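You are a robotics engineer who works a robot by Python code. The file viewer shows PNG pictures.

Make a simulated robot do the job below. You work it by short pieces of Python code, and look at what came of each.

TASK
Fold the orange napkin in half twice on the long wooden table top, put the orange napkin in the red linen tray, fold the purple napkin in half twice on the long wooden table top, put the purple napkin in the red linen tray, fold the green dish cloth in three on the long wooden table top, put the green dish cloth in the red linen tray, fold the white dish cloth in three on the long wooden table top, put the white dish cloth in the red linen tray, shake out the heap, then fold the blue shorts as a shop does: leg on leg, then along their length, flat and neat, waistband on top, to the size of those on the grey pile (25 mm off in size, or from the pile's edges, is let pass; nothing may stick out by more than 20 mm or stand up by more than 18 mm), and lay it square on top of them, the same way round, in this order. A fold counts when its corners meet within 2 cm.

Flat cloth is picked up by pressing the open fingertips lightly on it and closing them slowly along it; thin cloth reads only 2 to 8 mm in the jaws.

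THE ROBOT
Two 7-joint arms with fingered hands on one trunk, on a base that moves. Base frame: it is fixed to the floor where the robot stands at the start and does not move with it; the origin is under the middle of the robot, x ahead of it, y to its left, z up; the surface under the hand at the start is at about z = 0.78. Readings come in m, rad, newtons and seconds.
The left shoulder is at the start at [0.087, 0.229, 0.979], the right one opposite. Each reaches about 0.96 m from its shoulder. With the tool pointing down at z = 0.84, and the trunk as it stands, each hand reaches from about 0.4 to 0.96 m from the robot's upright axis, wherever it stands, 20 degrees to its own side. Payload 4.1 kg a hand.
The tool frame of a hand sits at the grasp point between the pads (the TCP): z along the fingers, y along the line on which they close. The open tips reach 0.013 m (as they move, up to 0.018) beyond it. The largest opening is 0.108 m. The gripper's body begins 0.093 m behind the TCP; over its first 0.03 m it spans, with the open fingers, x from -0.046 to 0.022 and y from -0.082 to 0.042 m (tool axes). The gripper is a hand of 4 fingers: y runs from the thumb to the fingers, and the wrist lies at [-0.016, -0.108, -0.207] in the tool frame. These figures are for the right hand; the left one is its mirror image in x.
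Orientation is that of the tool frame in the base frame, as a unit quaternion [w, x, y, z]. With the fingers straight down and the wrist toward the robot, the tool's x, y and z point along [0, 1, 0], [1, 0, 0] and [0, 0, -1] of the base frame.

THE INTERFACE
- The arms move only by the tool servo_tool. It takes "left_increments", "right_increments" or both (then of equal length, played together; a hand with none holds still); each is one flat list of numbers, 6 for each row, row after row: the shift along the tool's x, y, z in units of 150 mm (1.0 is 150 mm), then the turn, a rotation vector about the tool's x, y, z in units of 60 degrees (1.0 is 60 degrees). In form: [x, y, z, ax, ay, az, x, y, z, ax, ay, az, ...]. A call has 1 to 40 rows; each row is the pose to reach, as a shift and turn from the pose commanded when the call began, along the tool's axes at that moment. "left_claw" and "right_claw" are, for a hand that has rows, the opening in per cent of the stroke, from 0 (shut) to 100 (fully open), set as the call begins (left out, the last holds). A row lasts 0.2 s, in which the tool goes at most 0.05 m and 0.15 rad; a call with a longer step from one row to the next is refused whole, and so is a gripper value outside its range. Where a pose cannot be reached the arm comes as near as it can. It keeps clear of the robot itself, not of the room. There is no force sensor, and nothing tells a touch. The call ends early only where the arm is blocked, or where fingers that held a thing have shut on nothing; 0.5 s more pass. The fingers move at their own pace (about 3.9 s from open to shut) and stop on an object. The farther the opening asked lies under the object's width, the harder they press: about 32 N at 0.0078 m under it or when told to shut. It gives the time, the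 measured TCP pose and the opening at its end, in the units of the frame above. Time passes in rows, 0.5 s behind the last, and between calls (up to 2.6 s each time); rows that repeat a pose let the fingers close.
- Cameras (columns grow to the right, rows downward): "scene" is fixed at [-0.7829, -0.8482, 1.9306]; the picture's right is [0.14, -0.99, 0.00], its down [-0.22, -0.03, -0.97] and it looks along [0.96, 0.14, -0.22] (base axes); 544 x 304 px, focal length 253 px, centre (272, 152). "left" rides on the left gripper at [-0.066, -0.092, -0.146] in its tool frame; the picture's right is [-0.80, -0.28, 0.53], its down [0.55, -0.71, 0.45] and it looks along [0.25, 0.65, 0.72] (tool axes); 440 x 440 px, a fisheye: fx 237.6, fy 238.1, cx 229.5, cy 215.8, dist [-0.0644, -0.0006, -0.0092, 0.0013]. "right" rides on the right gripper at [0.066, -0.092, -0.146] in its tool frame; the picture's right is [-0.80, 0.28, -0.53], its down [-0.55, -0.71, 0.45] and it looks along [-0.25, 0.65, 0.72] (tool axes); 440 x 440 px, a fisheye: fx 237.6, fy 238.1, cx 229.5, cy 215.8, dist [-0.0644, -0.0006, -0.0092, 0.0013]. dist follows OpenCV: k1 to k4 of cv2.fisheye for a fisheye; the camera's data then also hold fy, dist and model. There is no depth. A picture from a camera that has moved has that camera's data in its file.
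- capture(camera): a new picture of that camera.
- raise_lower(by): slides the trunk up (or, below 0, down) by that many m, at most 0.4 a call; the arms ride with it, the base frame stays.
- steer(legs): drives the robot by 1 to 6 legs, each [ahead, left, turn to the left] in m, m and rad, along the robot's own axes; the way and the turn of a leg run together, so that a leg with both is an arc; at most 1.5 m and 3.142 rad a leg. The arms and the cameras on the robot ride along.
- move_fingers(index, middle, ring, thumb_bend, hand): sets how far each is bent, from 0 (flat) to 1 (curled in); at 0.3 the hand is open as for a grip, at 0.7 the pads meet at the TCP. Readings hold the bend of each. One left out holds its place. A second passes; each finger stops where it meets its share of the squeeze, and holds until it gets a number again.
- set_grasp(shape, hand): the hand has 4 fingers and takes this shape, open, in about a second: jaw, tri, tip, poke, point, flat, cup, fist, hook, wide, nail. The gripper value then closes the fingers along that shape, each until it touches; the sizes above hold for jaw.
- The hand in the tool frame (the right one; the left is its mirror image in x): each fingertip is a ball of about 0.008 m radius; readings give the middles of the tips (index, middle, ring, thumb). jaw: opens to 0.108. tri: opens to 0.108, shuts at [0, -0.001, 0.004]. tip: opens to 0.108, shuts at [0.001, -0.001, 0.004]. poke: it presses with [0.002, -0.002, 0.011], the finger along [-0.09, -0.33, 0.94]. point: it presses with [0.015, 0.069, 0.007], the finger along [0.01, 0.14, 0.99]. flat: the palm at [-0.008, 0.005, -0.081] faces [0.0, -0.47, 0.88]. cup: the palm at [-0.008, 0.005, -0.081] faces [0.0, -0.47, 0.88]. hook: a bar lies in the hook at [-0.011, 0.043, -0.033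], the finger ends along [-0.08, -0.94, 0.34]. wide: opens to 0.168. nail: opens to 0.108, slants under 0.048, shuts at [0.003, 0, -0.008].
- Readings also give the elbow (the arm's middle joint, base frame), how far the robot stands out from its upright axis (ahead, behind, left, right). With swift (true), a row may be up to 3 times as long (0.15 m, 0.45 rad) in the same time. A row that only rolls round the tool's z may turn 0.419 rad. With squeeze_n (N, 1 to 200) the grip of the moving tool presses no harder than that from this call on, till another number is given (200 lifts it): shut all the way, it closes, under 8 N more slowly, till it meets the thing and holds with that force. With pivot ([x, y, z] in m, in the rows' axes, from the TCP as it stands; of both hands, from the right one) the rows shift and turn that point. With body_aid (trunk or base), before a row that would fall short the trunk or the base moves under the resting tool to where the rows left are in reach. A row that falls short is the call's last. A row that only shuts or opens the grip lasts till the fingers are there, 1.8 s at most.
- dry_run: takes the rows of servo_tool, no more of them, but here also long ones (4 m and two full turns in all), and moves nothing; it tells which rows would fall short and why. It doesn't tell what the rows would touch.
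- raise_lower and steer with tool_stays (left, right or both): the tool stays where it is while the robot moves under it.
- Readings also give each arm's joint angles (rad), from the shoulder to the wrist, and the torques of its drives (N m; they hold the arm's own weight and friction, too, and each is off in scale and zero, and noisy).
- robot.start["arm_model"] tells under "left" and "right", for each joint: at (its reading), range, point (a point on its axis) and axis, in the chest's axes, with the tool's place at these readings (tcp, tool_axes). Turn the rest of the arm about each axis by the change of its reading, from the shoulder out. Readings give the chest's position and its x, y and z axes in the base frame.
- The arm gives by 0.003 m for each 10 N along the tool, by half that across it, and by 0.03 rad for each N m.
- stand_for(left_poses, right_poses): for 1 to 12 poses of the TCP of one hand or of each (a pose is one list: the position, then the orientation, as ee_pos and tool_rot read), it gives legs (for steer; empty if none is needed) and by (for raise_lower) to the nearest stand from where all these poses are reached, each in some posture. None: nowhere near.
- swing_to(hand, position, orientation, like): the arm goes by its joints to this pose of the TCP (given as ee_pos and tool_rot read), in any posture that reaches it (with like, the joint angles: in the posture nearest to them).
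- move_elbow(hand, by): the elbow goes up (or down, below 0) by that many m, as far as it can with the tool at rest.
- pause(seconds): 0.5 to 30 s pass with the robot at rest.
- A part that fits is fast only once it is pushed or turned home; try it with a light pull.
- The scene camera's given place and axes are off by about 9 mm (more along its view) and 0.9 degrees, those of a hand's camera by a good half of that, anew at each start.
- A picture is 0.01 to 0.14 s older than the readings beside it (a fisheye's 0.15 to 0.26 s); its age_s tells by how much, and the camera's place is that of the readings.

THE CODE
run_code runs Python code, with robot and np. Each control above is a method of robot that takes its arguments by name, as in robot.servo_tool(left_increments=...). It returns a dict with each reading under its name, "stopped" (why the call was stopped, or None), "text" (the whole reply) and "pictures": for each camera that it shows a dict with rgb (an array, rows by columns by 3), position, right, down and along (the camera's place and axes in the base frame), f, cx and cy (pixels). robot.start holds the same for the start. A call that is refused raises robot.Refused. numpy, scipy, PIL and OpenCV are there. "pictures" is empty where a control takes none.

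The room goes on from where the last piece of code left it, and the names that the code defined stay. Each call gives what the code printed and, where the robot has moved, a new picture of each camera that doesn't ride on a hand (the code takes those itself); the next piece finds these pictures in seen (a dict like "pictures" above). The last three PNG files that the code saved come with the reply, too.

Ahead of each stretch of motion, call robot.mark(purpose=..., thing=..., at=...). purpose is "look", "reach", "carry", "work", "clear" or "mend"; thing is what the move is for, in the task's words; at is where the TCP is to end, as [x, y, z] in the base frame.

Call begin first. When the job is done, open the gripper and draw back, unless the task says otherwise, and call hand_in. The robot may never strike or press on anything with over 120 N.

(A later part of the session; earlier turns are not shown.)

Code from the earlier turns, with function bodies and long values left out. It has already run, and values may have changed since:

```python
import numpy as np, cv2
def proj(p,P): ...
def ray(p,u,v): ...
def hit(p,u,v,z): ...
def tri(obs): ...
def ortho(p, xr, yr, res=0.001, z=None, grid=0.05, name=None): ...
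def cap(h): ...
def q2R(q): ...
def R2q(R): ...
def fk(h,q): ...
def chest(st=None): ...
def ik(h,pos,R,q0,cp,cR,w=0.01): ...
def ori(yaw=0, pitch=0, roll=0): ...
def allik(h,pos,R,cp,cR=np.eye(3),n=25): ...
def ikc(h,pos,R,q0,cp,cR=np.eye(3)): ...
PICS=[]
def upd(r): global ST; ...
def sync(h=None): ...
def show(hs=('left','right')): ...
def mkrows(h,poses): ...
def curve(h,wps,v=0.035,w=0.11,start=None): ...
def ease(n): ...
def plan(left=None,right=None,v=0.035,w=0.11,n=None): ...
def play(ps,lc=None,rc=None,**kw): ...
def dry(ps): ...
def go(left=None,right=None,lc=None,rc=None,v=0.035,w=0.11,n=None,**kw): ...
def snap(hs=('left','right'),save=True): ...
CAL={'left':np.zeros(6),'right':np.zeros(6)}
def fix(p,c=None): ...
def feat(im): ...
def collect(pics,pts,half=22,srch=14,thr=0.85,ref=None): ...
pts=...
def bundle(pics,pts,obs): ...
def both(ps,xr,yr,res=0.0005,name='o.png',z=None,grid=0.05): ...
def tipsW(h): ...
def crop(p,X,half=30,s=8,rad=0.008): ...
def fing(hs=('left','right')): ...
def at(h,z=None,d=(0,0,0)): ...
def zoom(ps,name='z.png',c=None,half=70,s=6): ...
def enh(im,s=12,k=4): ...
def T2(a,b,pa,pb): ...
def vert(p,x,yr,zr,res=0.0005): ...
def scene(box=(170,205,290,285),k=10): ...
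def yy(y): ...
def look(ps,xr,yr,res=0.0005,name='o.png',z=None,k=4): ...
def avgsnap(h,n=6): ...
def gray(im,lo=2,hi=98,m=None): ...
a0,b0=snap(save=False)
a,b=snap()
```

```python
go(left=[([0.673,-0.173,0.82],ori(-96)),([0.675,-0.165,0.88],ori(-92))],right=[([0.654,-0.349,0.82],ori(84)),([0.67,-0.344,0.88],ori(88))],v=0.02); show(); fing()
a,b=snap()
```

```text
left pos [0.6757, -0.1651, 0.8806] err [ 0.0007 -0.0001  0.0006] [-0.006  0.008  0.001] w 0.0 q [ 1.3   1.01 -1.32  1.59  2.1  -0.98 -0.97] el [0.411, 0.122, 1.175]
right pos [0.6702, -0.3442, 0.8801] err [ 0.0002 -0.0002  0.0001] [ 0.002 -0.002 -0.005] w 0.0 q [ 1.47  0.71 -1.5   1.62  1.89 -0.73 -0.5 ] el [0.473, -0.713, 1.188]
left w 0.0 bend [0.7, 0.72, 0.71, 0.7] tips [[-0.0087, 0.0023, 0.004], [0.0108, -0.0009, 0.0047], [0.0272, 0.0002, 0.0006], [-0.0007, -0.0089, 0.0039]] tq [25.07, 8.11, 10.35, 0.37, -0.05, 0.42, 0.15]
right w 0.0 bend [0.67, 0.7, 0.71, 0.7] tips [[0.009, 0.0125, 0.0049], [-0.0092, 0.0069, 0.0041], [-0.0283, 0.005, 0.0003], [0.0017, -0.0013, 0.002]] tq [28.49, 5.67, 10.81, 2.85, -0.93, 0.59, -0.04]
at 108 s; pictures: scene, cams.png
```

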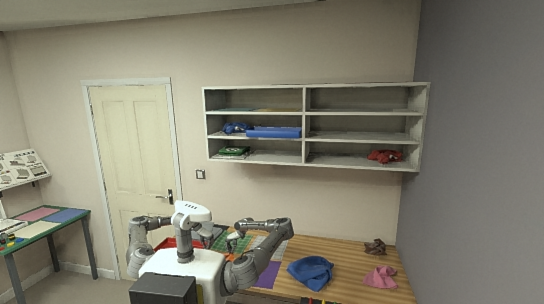

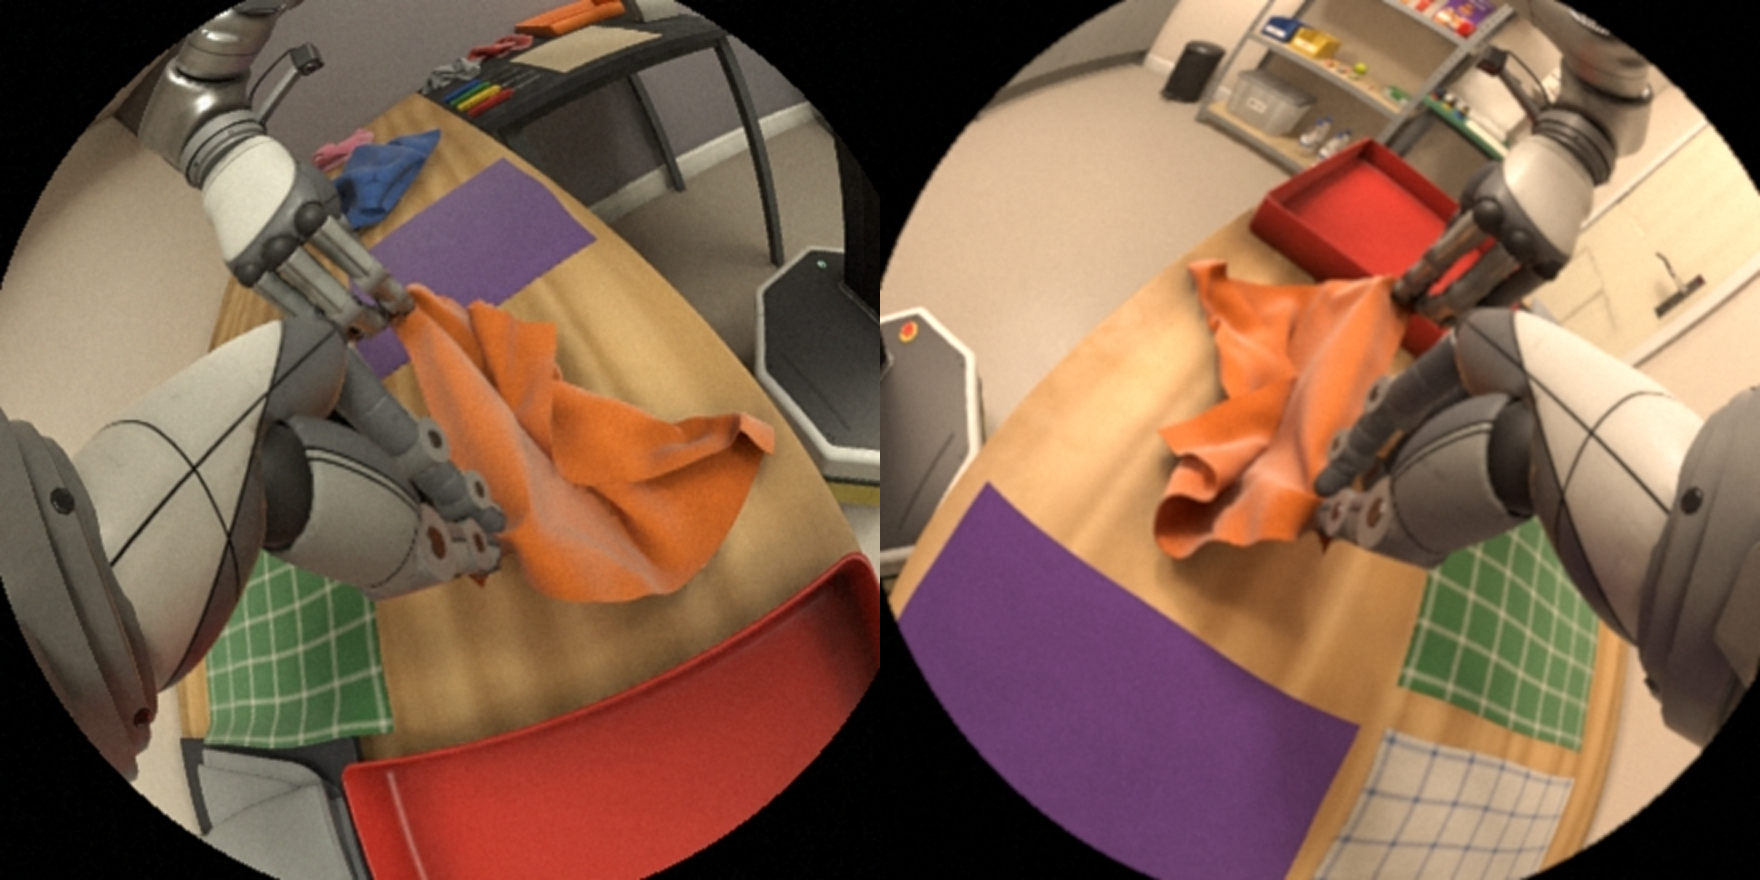

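```python
ps=plan(left=[([0.70,-0.155,0.98],ori(-90)),[0.72,-0.152,1.07]],right=[([0.70,-0.338,0.98],ori(90)),[0.72,-0.338,1.07]],v=0.035); dry(ps); play(ps); show()
a,b=snap(); scene((160,190,300,285),9)
```

```text
every row is in reach
left fingertips at the last pose, as now bent (base frame): [[0.712, -0.154, 1.066], [0.732, -0.15, 1.066], [0.748, -0.151, 1.069], [0.72, -0.143, 1.066]]
right fingertips at the last pose, as now bent (base frame): [[0.711, -0.327, 1.066], [0.73, -0.332, 1.066], [0.748, -0.334, 1.07], [0.718, -0.34, 1.068]]
left pos [0.7216, -0.1517, 1.0698] err [ 0.0016  0.0003 -0.0002] [-0.006  0.008  0.006] w 0.0 q [ 1.55  1.01 -1.2   1.35  2.22 -1.31 -0.91] el [0.421, 0.097, 1.257]
right pos [0.7197, -0.3394, 1.0702] err [-0.0003 -0.0014  0.0002] [ 0.006 -0.    -0.006] w 0.0 q [ 1.68  0.69 -1.29  1.34  2.13 -1.11 -0.63] el [0.474, -0.68, 1.27]
at 112 s; pictures: scene, cams.png, s.png
```

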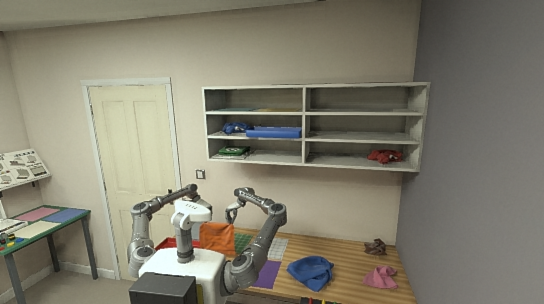

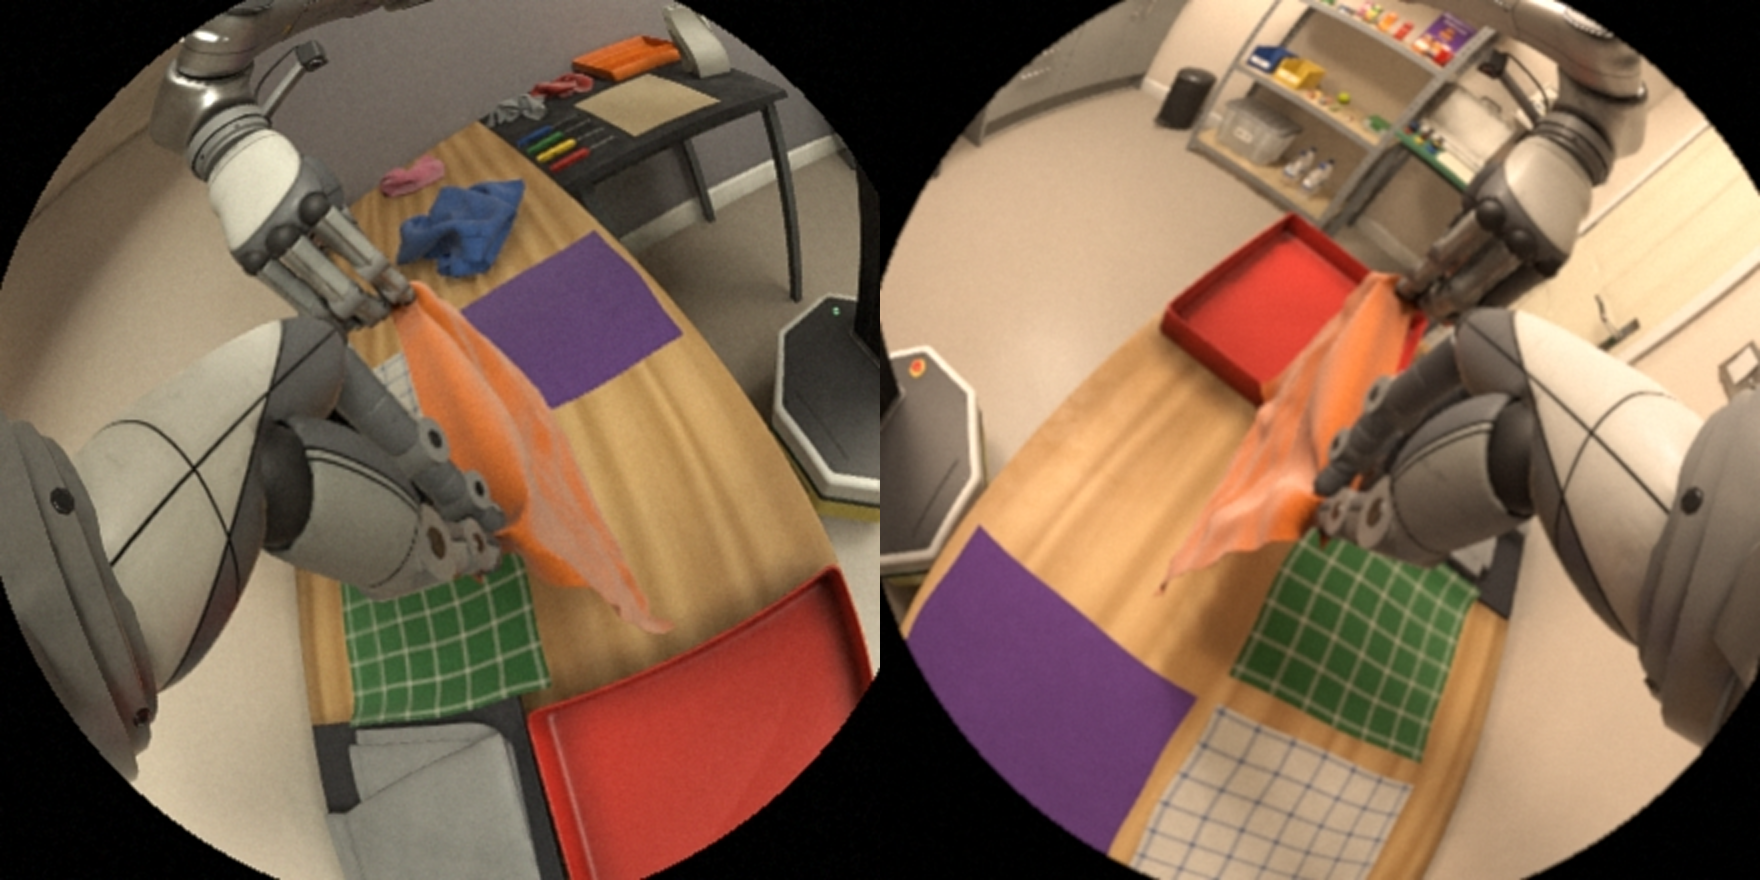

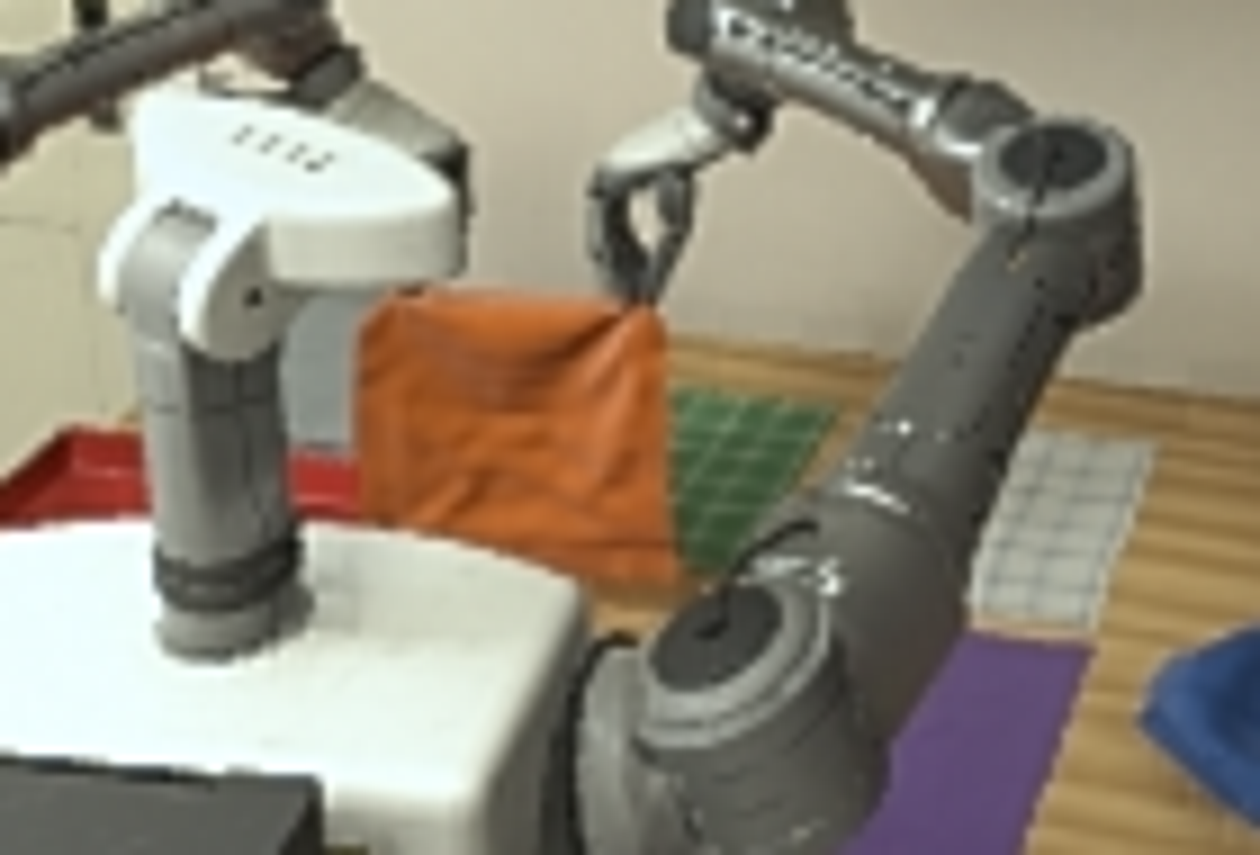

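```python
robot.mark(purpose='work',thing='orange napkin',at=[0.70,-0.152,0.80])
def yy(y): return [[0.705,y,1.04],[0.645,y,0.985],[0.585,y,0.925]]
ps=plan(left=yy(-0.153),right=yy(-0.338),v=0.02); dry(ps); play(ps); show()
a,b=snap(); look([a,b],(0.46,0.86),(-0.46,-0.06),k=2)
```

```text
every row is in reach
left fingertips at the last pose, as now bent (base frame): [[0.576, -0.155, 0.922], [0.596, -0.152, 0.921], [0.612, -0.153, 0.924], [0.584, -0.144, 0.921]]
right fingertips at the last pose, as now bent (base frame): [[0.576, -0.325, 0.921], [0.595, -0.33, 0.921], [0.613, -0.333, 0.925], [0.583, -0.338, 0.923]]
left pos [0.5855, -0.1533, 0.9255] err [ 0.0005 -0.0003  0.0005] [-0.004  0.008  0.006] w 0.0 q [ 1.32  1.25 -1.34  2.    2.03 -0.87 -0.74] el [0.352, 0.18, 1.217]
right pos [0.5848, -0.3385, 0.9248] err [-0.0002 -0.0005 -0.0002] [ 0.004 -0.    -0.006] w 0.0 q [ 1.57  0.84 -1.57  1.97  1.74 -0.63 -0.22] el [0.456, -0.746, 1.237]
at 115 s; pictures: scene, cams.png, o.png
```

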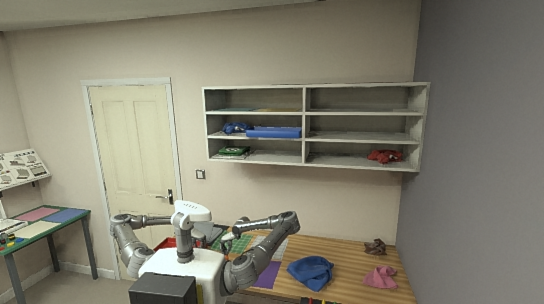

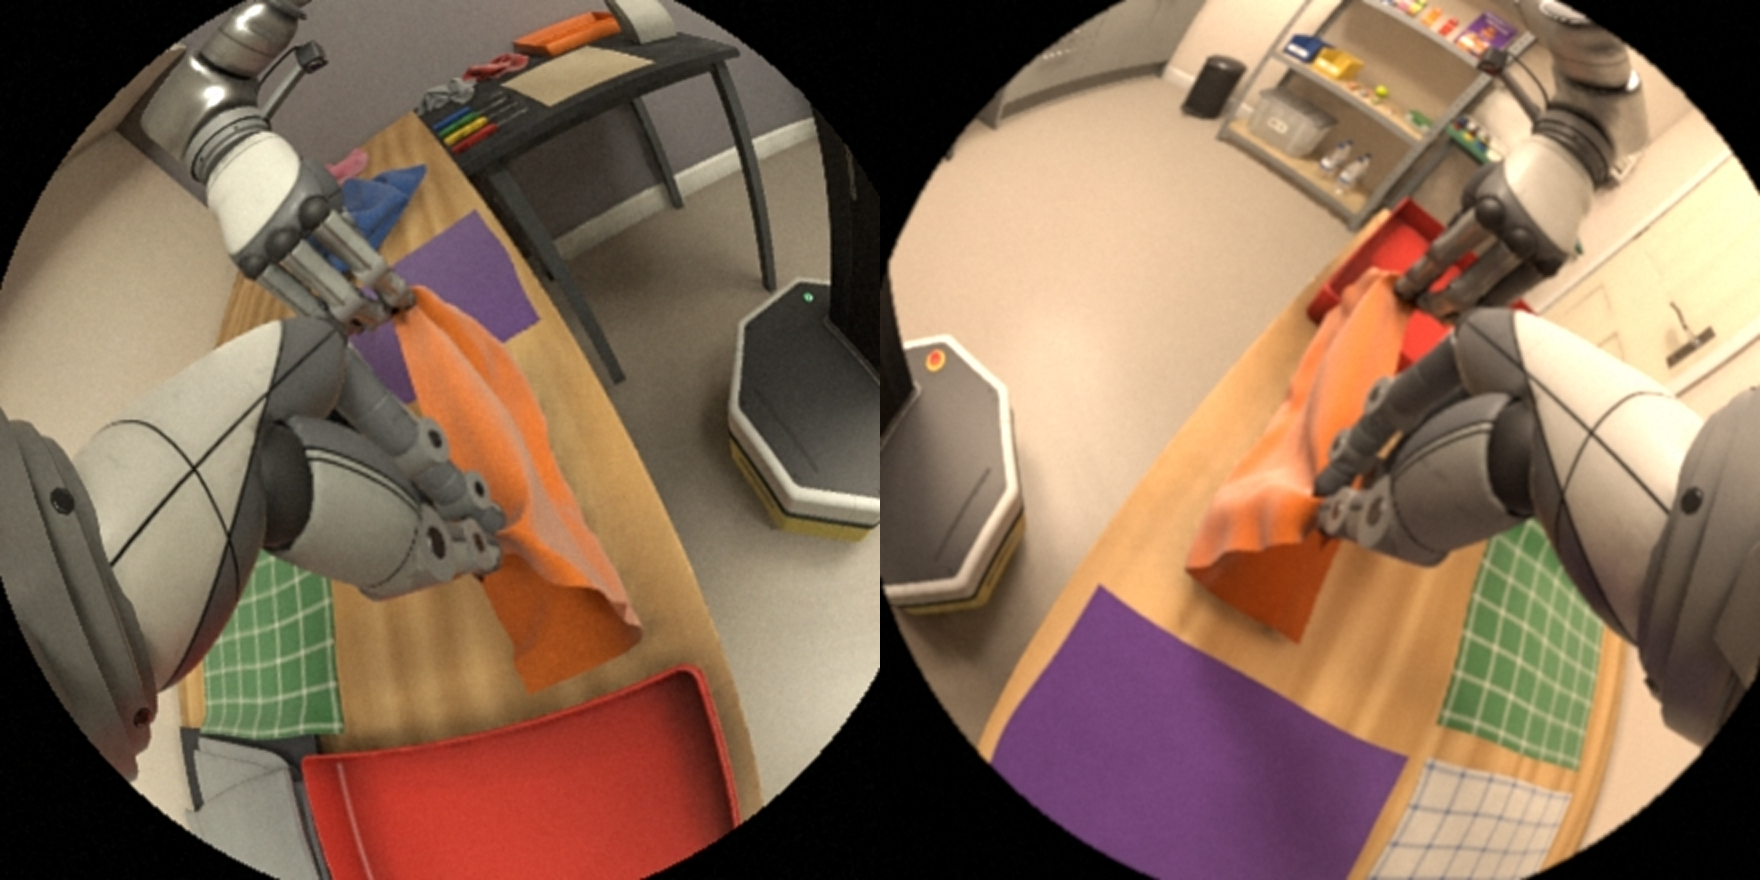

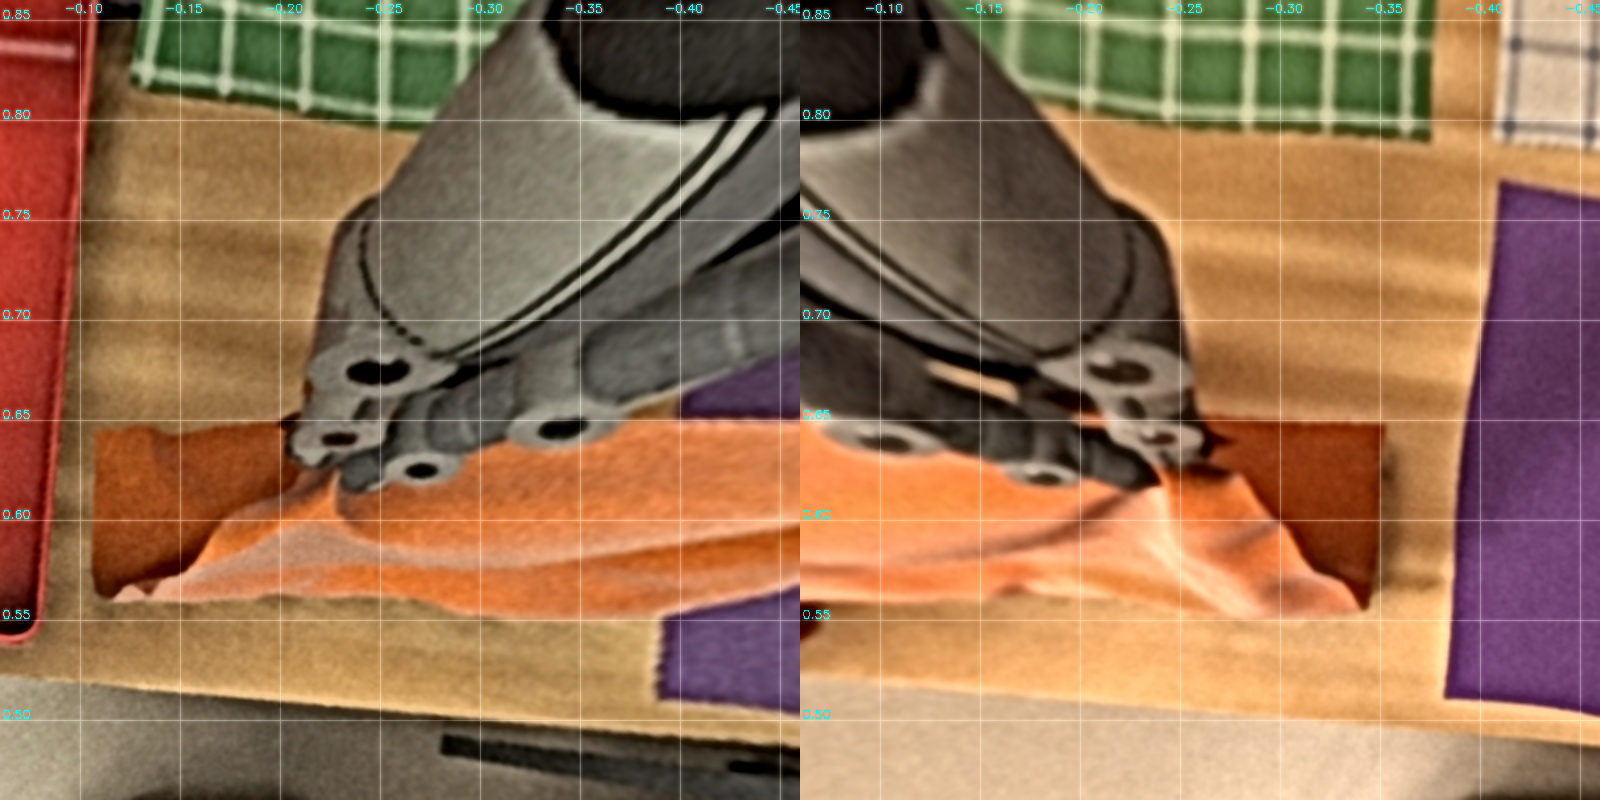

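```python
use=PICS[:6]+[p for p in PICS[6:] if p['tcp'][2]>0.86][-12:]
obs=collect(use,pts,ref=2,thr=0.88,srch=12,half=18)
obs=[o for o in obs if not (o[0]>=6 and pts[o[1]][0]<0.81 and pts[o[1]][1]>-0.405)]
print(np.bincount([o[0] for o in obs]))
use2=[p for i,p in enumerate(use)]
x=bundle(use2,pts,obs); print(x[:13])
```

```text
[109  84 112 110  88  56  46  10  47  47   4  53  10  56  17  74  14  67]
rms px [0.14, 0.21, 0.13, 0.17, 0.17, 0.23, 0.12, 0.35, 0.1, 0.09, 0.12, 0.4, 0.12, 0.13, 0.34, 0.2, 0.27, 0.15]
sd [0.0016 0.0014 0.0021 0.0006 0.0006 0.0005 0.0016 0.0013 0.0021 0.0006 0.0005 0.0004 0.0029]
[-0.0006 -0.0027  0.0017 -0.0091 -0.0007  0.0076 -0.0013  0.0026 -0.0072 -0.003  -0.0097  0.0006  0.7783]
at 115 s; pictures: none, as the robot has not moved
```

```python
dz=0.7805-x[12]
for h,c in [('left',x[:6].copy()),('right',x[6:12].copy())]:
    p=[q for q in PICS if q['hand']==h][0]; A=np.array([p['right'],p['down'],p['along']]).T
    c[:3]+=A.T@np.array([0,0,dz]); CAL[h]=c
TZ=0.7805; print(CAL)
def H(p,u,v,z=None,off=0):
    X=hit(fix(p),(u-off)/2-.25,v/2-.25,TZ if z is None else z); print(np.round(X,4)); return X
H(a,526,693); H(b,1300,643,off=880)
def yy(y0,y): return [[0.567,y0,0.897],[0.575,y,0.868],[0.61,y,0.835]]
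ps=plan(left=yy(-0.150,-0.146),right=yy(-0.335,-0.331),v=0.018); play(ps); show()
a,b=snap(); look([a,b],(0.46,0.86),(-0.46,-0.06),k=2)
```

```text
{'left': array([-0.0018, -0.0036,  0.0001, -0.0091, -0.0007,  0.0076]), 'right': array([-0.0001,  0.0016, -0.0088, -0.003 , -0.0097,  0.0006])}
[ 0.6469 -0.1053  0.7805]
[ 0.6488 -0.3541  0.7805]
left pos [0.6098, -0.1458, 0.8358] err [-0.0002  0.0002  0.0008] [-0.006  0.008  0.004] w 0.0 q [ 1.2   1.14 -1.39  1.84  1.99 -0.81 -0.87] el [0.372, 0.164, 1.167]
right pos [0.6088, -0.3309, 0.8348] err [-0.0012  0.0001 -0.0002] [ 0.004  0.002 -0.006] w 0.0 q [ 1.44  0.72 -1.62  1.81  1.68 -0.57 -0.31] el [0.47, -0.721, 1.177]
at 117 s; pictures: scene, cams.png, o.png
```

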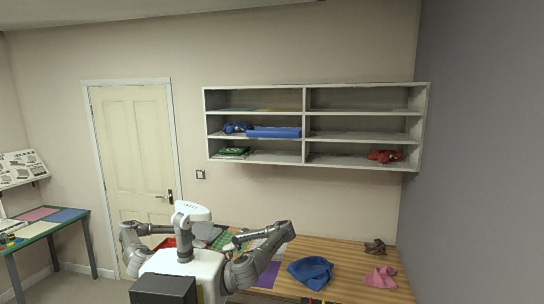

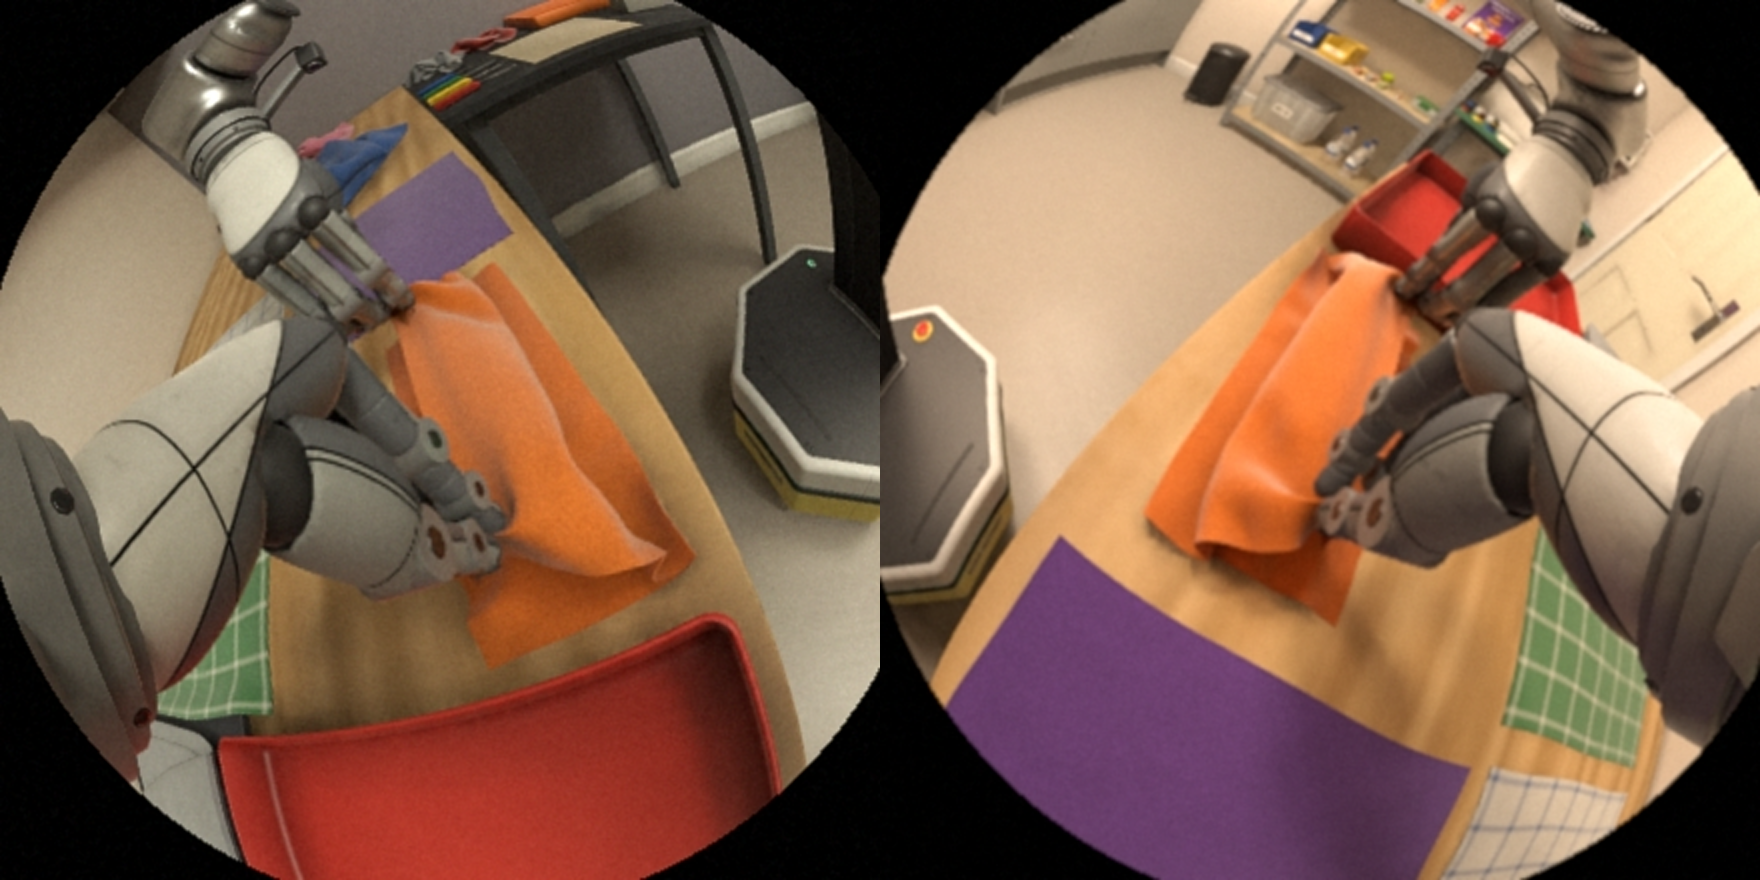

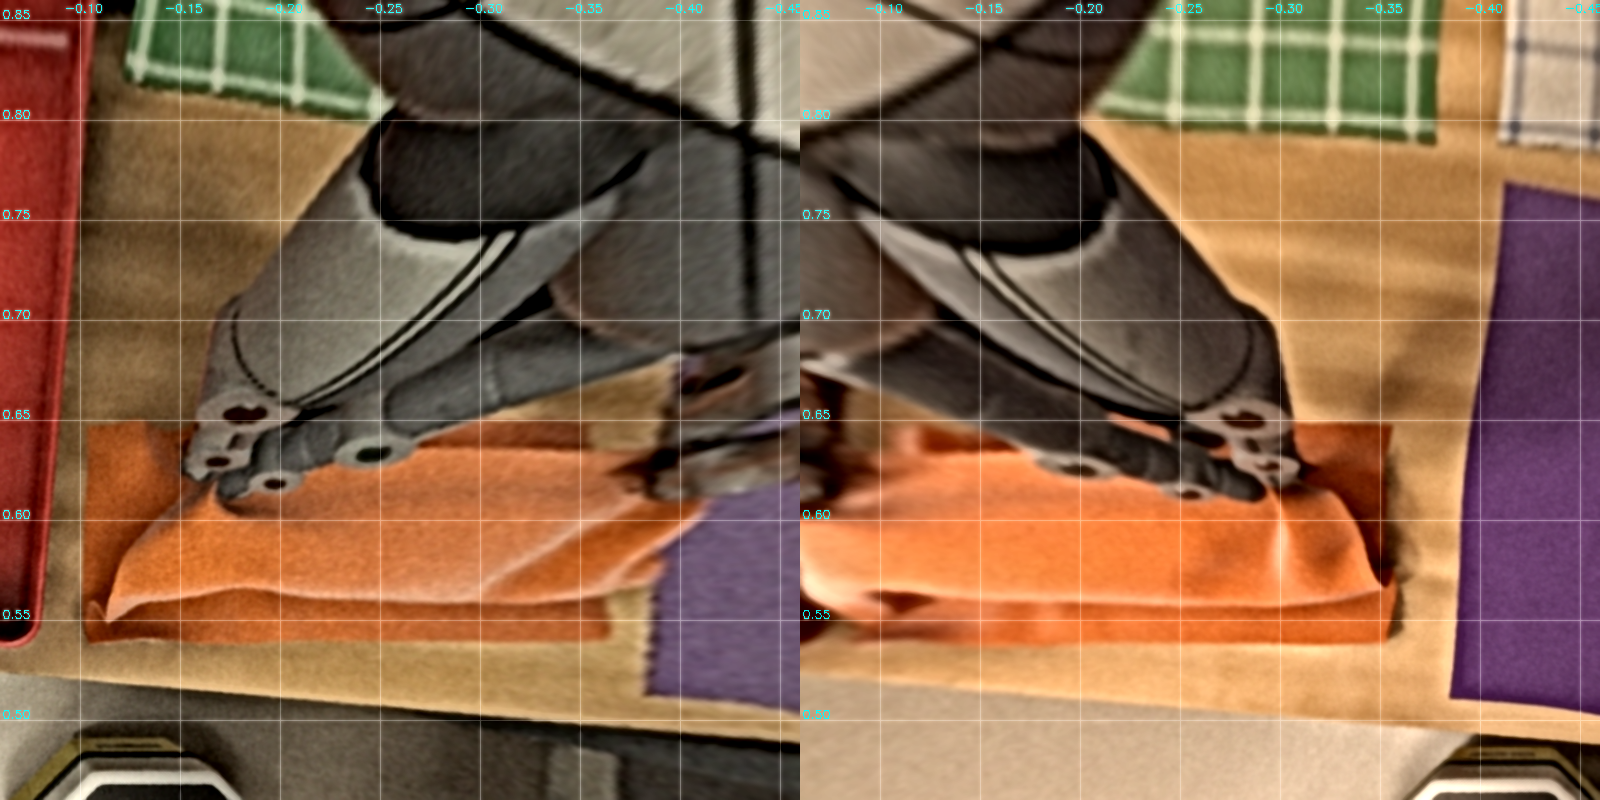

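```python
def yy(y): return [[0.575,y,0.885],[0.525,y,0.905]]
play(plan(left=yy(-0.146),right=yy(-0.331),v=0.02)); show()
a,b=snap(); look([a,b],(0.46,0.86),(-0.46,-0.06),k=2)
```

```text
left pos [0.5254, -0.1456, 0.9058] err [0.0004 0.0004 0.0008] [-0.006  0.004  0.006] w 0.0 q [ 1.27  1.36 -1.38  2.2   1.93 -0.76 -0.66] el [0.317, 0.205, 1.22]
right pos [0.525, -0.3307, 0.9056] err [0.     0.0003 0.0006] [ 0.004 -0.    -0.006] w 0.0 q [ 1.55  0.86 -1.64  2.16  1.43 -0.56  0.09] el [0.453, -0.754, 1.229]
at 119 s; pictures: scene, cams.png, o.png
```

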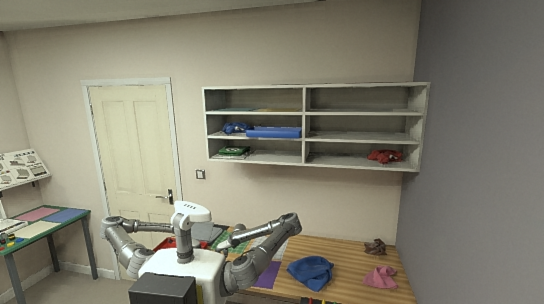

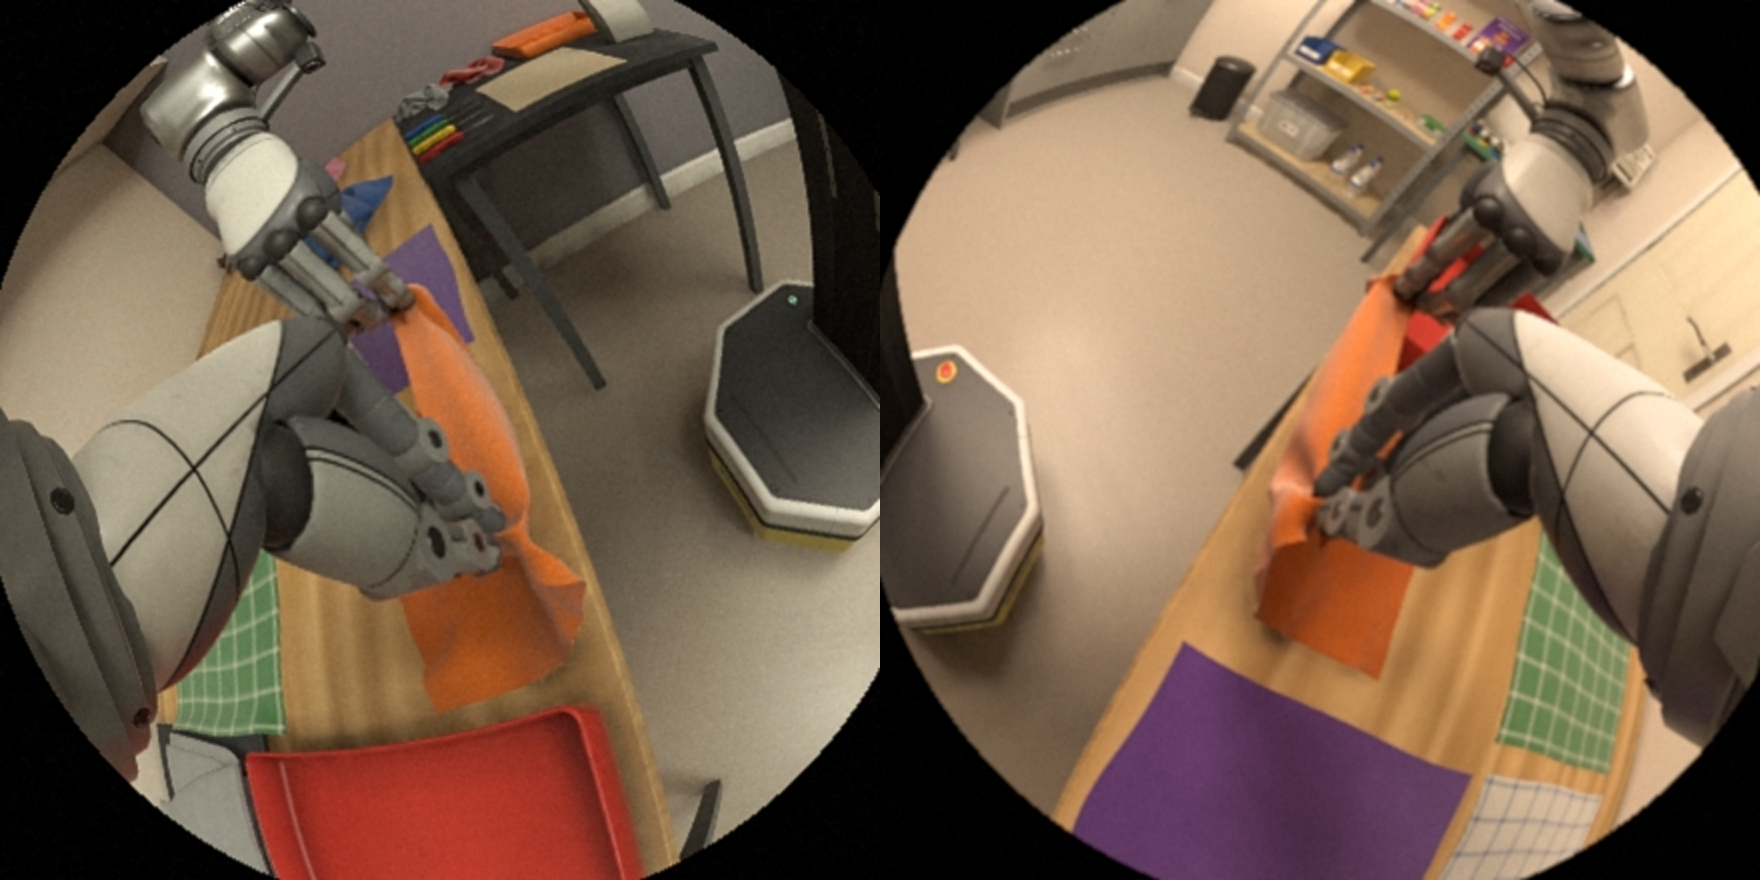

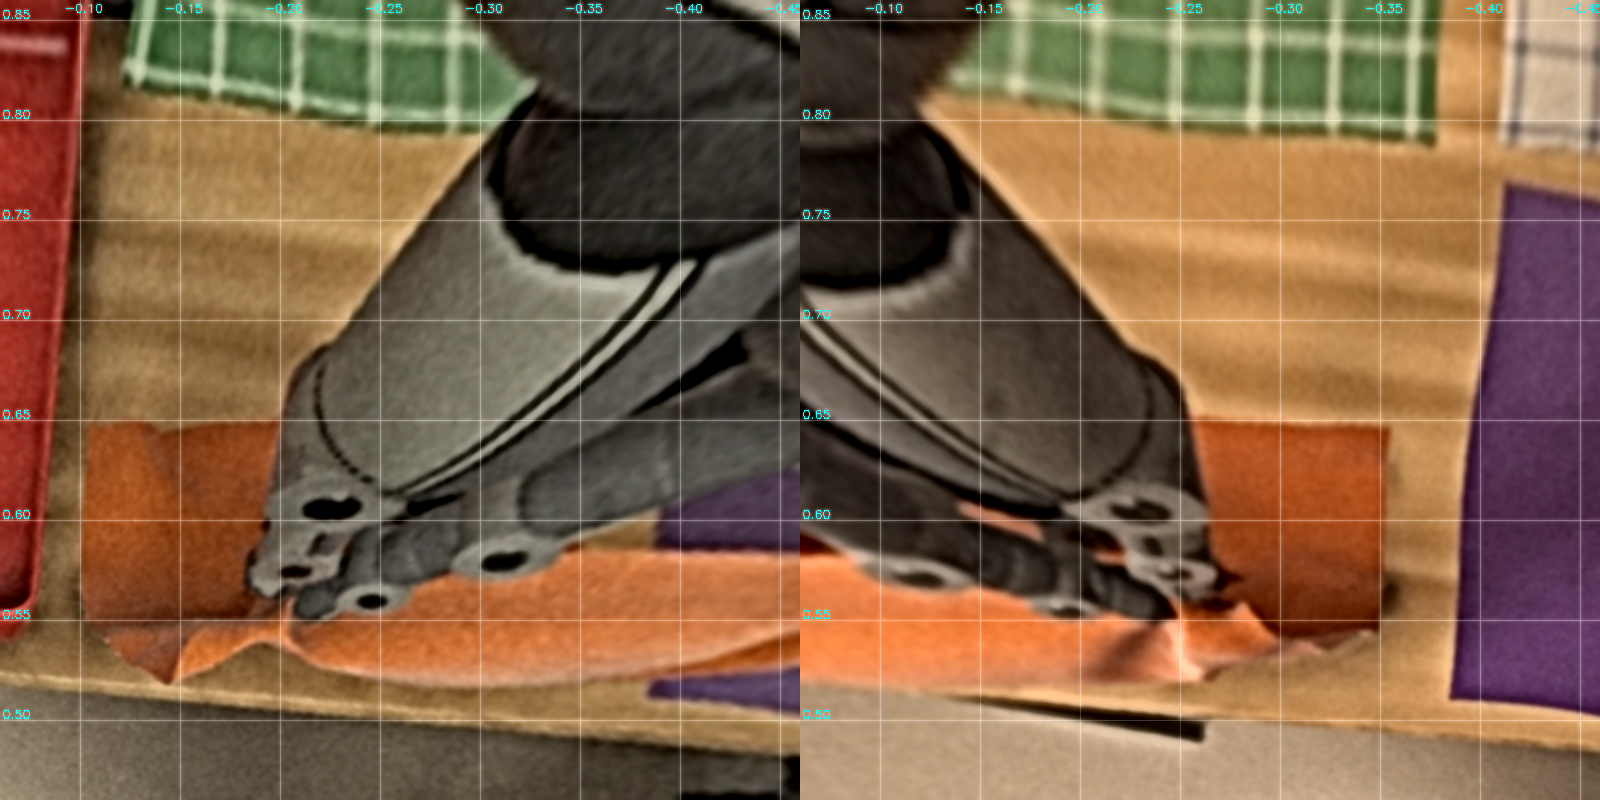

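```python
def yy(y): return [[0.502,y,0.888],[0.51,y,0.878],[0.575,y,0.855],[0.615,y,0.825],[0.636,y,0.803]]
play(plan(left=yy(-0.145),right=yy(-0.330),v=0.016)); show()
a,b=snap(); look([a,b],(0.46,0.86),(-0.46,-0.06),k=2)
```

```text
left pos [0.6355, -0.1455, 0.8035] err [-0.0005 -0.0005  0.0005] [-0.006  0.006  0.004] w 0.0 q [ 1.17  1.05 -1.38  1.7   2.   -0.82 -0.96] el [0.388, 0.146, 1.144]
right pos [0.6353, -0.3299, 0.8032] err [-0.0007  0.0001  0.0002] [ 0.006 -0.    -0.006] w 0.0 q [ 1.4   0.66 -1.61  1.66  1.77 -0.58 -0.46] el [0.475, -0.704, 1.152]
at 122 s; pictures: scene, cams.png, o.png
```

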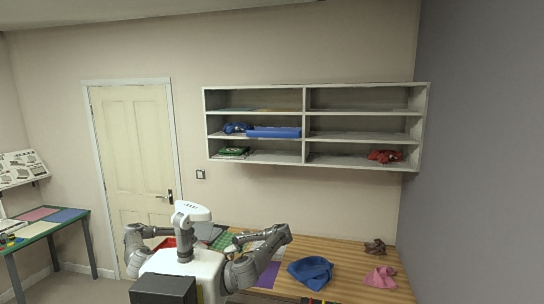

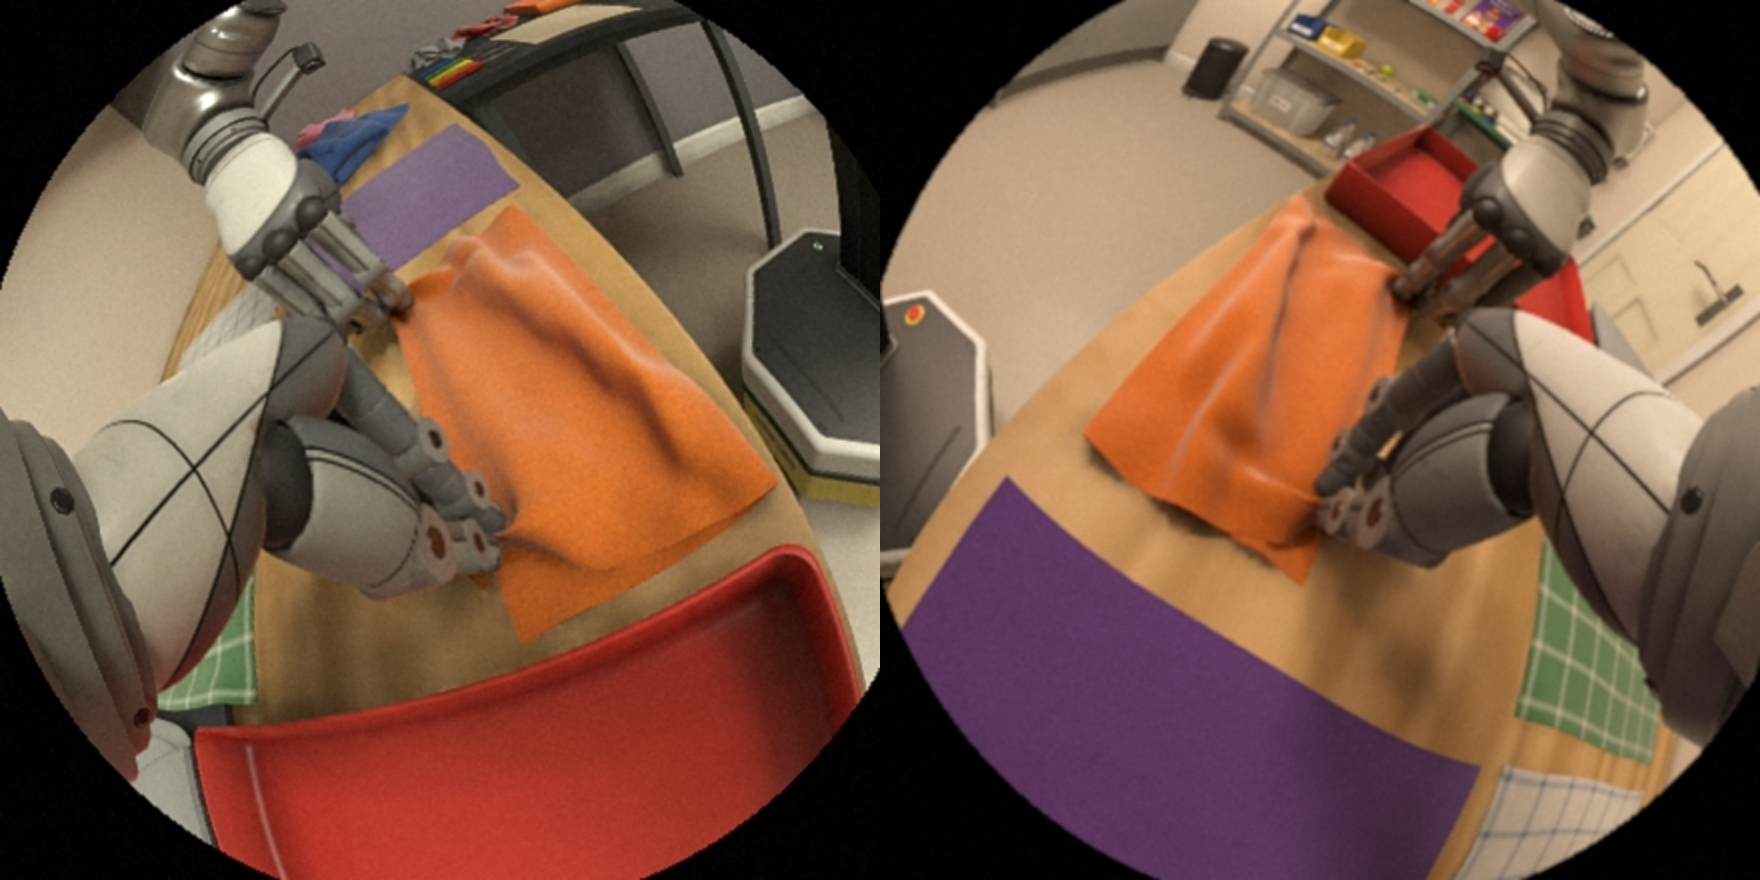

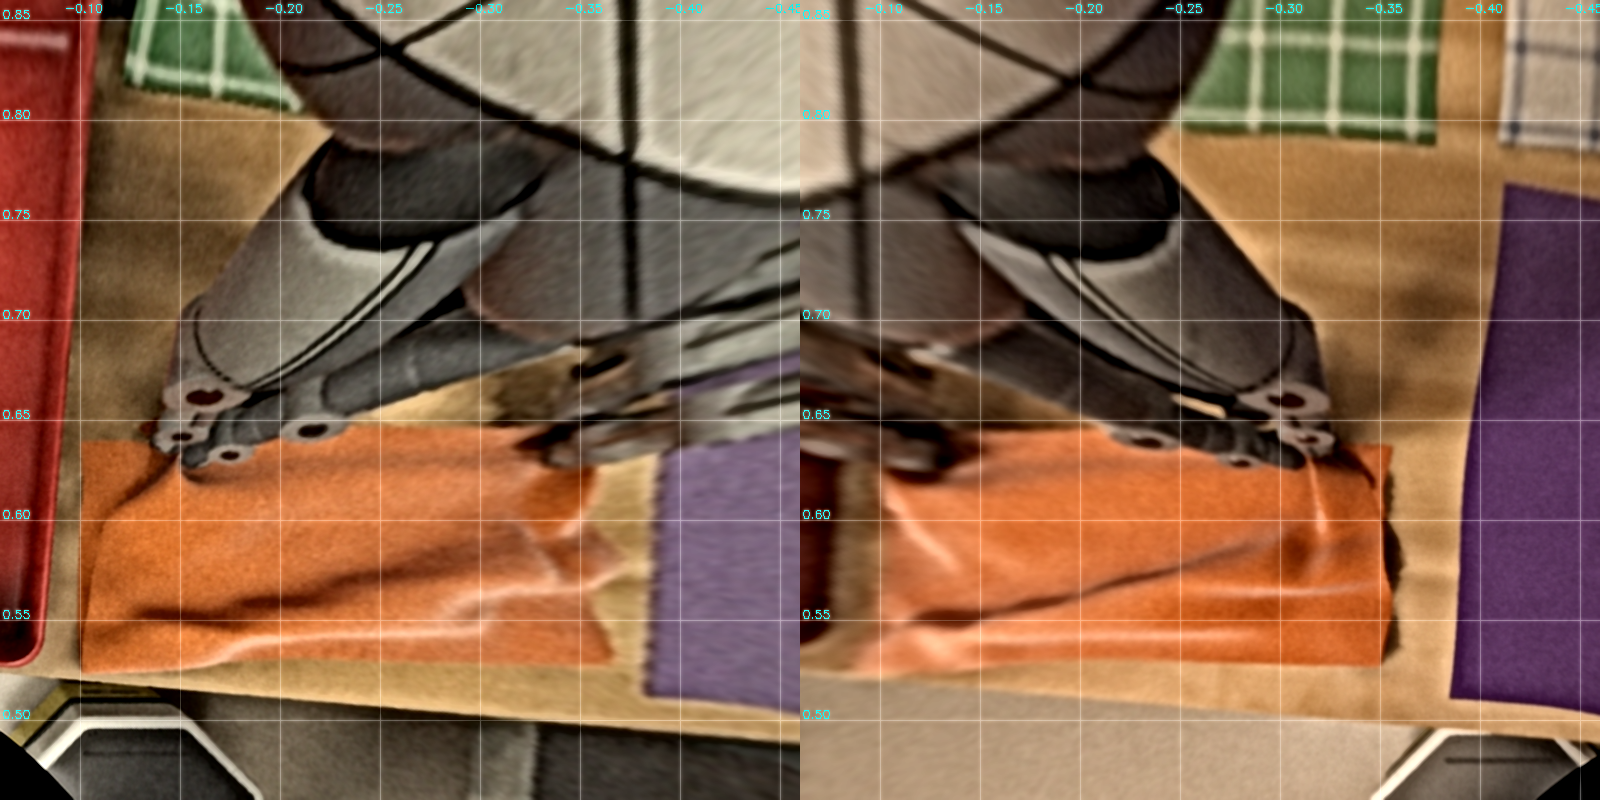

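```python
go(left=[([0.631,-0.145,0.7915],ori(-90,0.8))],right=[([0.631,-0.330,0.7915],ori(90,0.8))],v=0.008); show()
go(left=[at('left',d=(0,0.015,0))],right=[at('right',d=(0,-0.007,0))],n=7,lc=36,rc=25); show(); fing()
a0,b0=snap(save=False); zoom([a0,b0],'z0.png')
robot.mark(purpose='clear',thing='orange napkin',at=[0.64,-0.14,0.87])
go(left=[at('left',0.82),[0.65,-0.14,0.87]],right=[at('right',0.82),[0.63,-0.33,0.87]],v=0.025)
a,b=snap(); look([a,b],(0.46,0.76),(-0.44,-0.04),k=3)
```

```text
left pos [0.631, -0.1454, 0.7946] err [ 0.     -0.0004  0.0031] [-0.     0.002  0.004] w 0.0 q [ 1.15  1.05 -1.38  1.7   2.   -0.81 -0.97] el [0.385, 0.148, 1.137]
right pos [0.6309, -0.3298, 0.7936] err [-0.0001  0.0002  0.0021] [ 0.     0.    -0.006] w 0.0 q [ 1.38  0.65 -1.61  1.66  1.75 -0.56 -0.46] el [0.474, -0.705, 1.145]
left pos [0.6306, -0.1298, 0.7927] err [-0.0004  0.0002  0.0012] [-0.002  0.004  0.004] w 0.0265 q [ 1.13  1.07 -1.36  1.68  2.02 -0.83 -1.01] el [0.379, 0.154, 1.136]
right pos [0.6306, -0.337, 0.7935] err [-0.0004  0.      0.002 ] [ 0.     0.    -0.006] w 0.0255 q [ 1.38  0.67 -1.62  1.67  1.76 -0.56 -0.47] el [0.472, -0.71, 1.148]
left w 0.0265 bend [0.61, 0.61, 0.61, 0.62] tips [[-0.0088, 0.0206, 0.0031], [0.0098, 0.0192, 0.0041], [0.028, 0.0201, -0.0002], [-0.0001, -0.0163, 0.0017]] tq [20.89, 8.81, 8.36, 2.17, -0.24, 0.19, 0.03]
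right w 0.0255 bend [0.6, 0.61, 0.6, 0.61] tips [[0.0085, 0.0226, 0.0042], [-0.0101, 0.0199, 0.0037], [-0.028, 0.0209, -0.0005], [-0.0003, -0.0191, 0.0025]] tq [25.01, 4.74, 8.29, 3.9, -0.78, 0.12, -0.2]
at 127 s; pictures: scene, z0.png, cams.png, o.png
```

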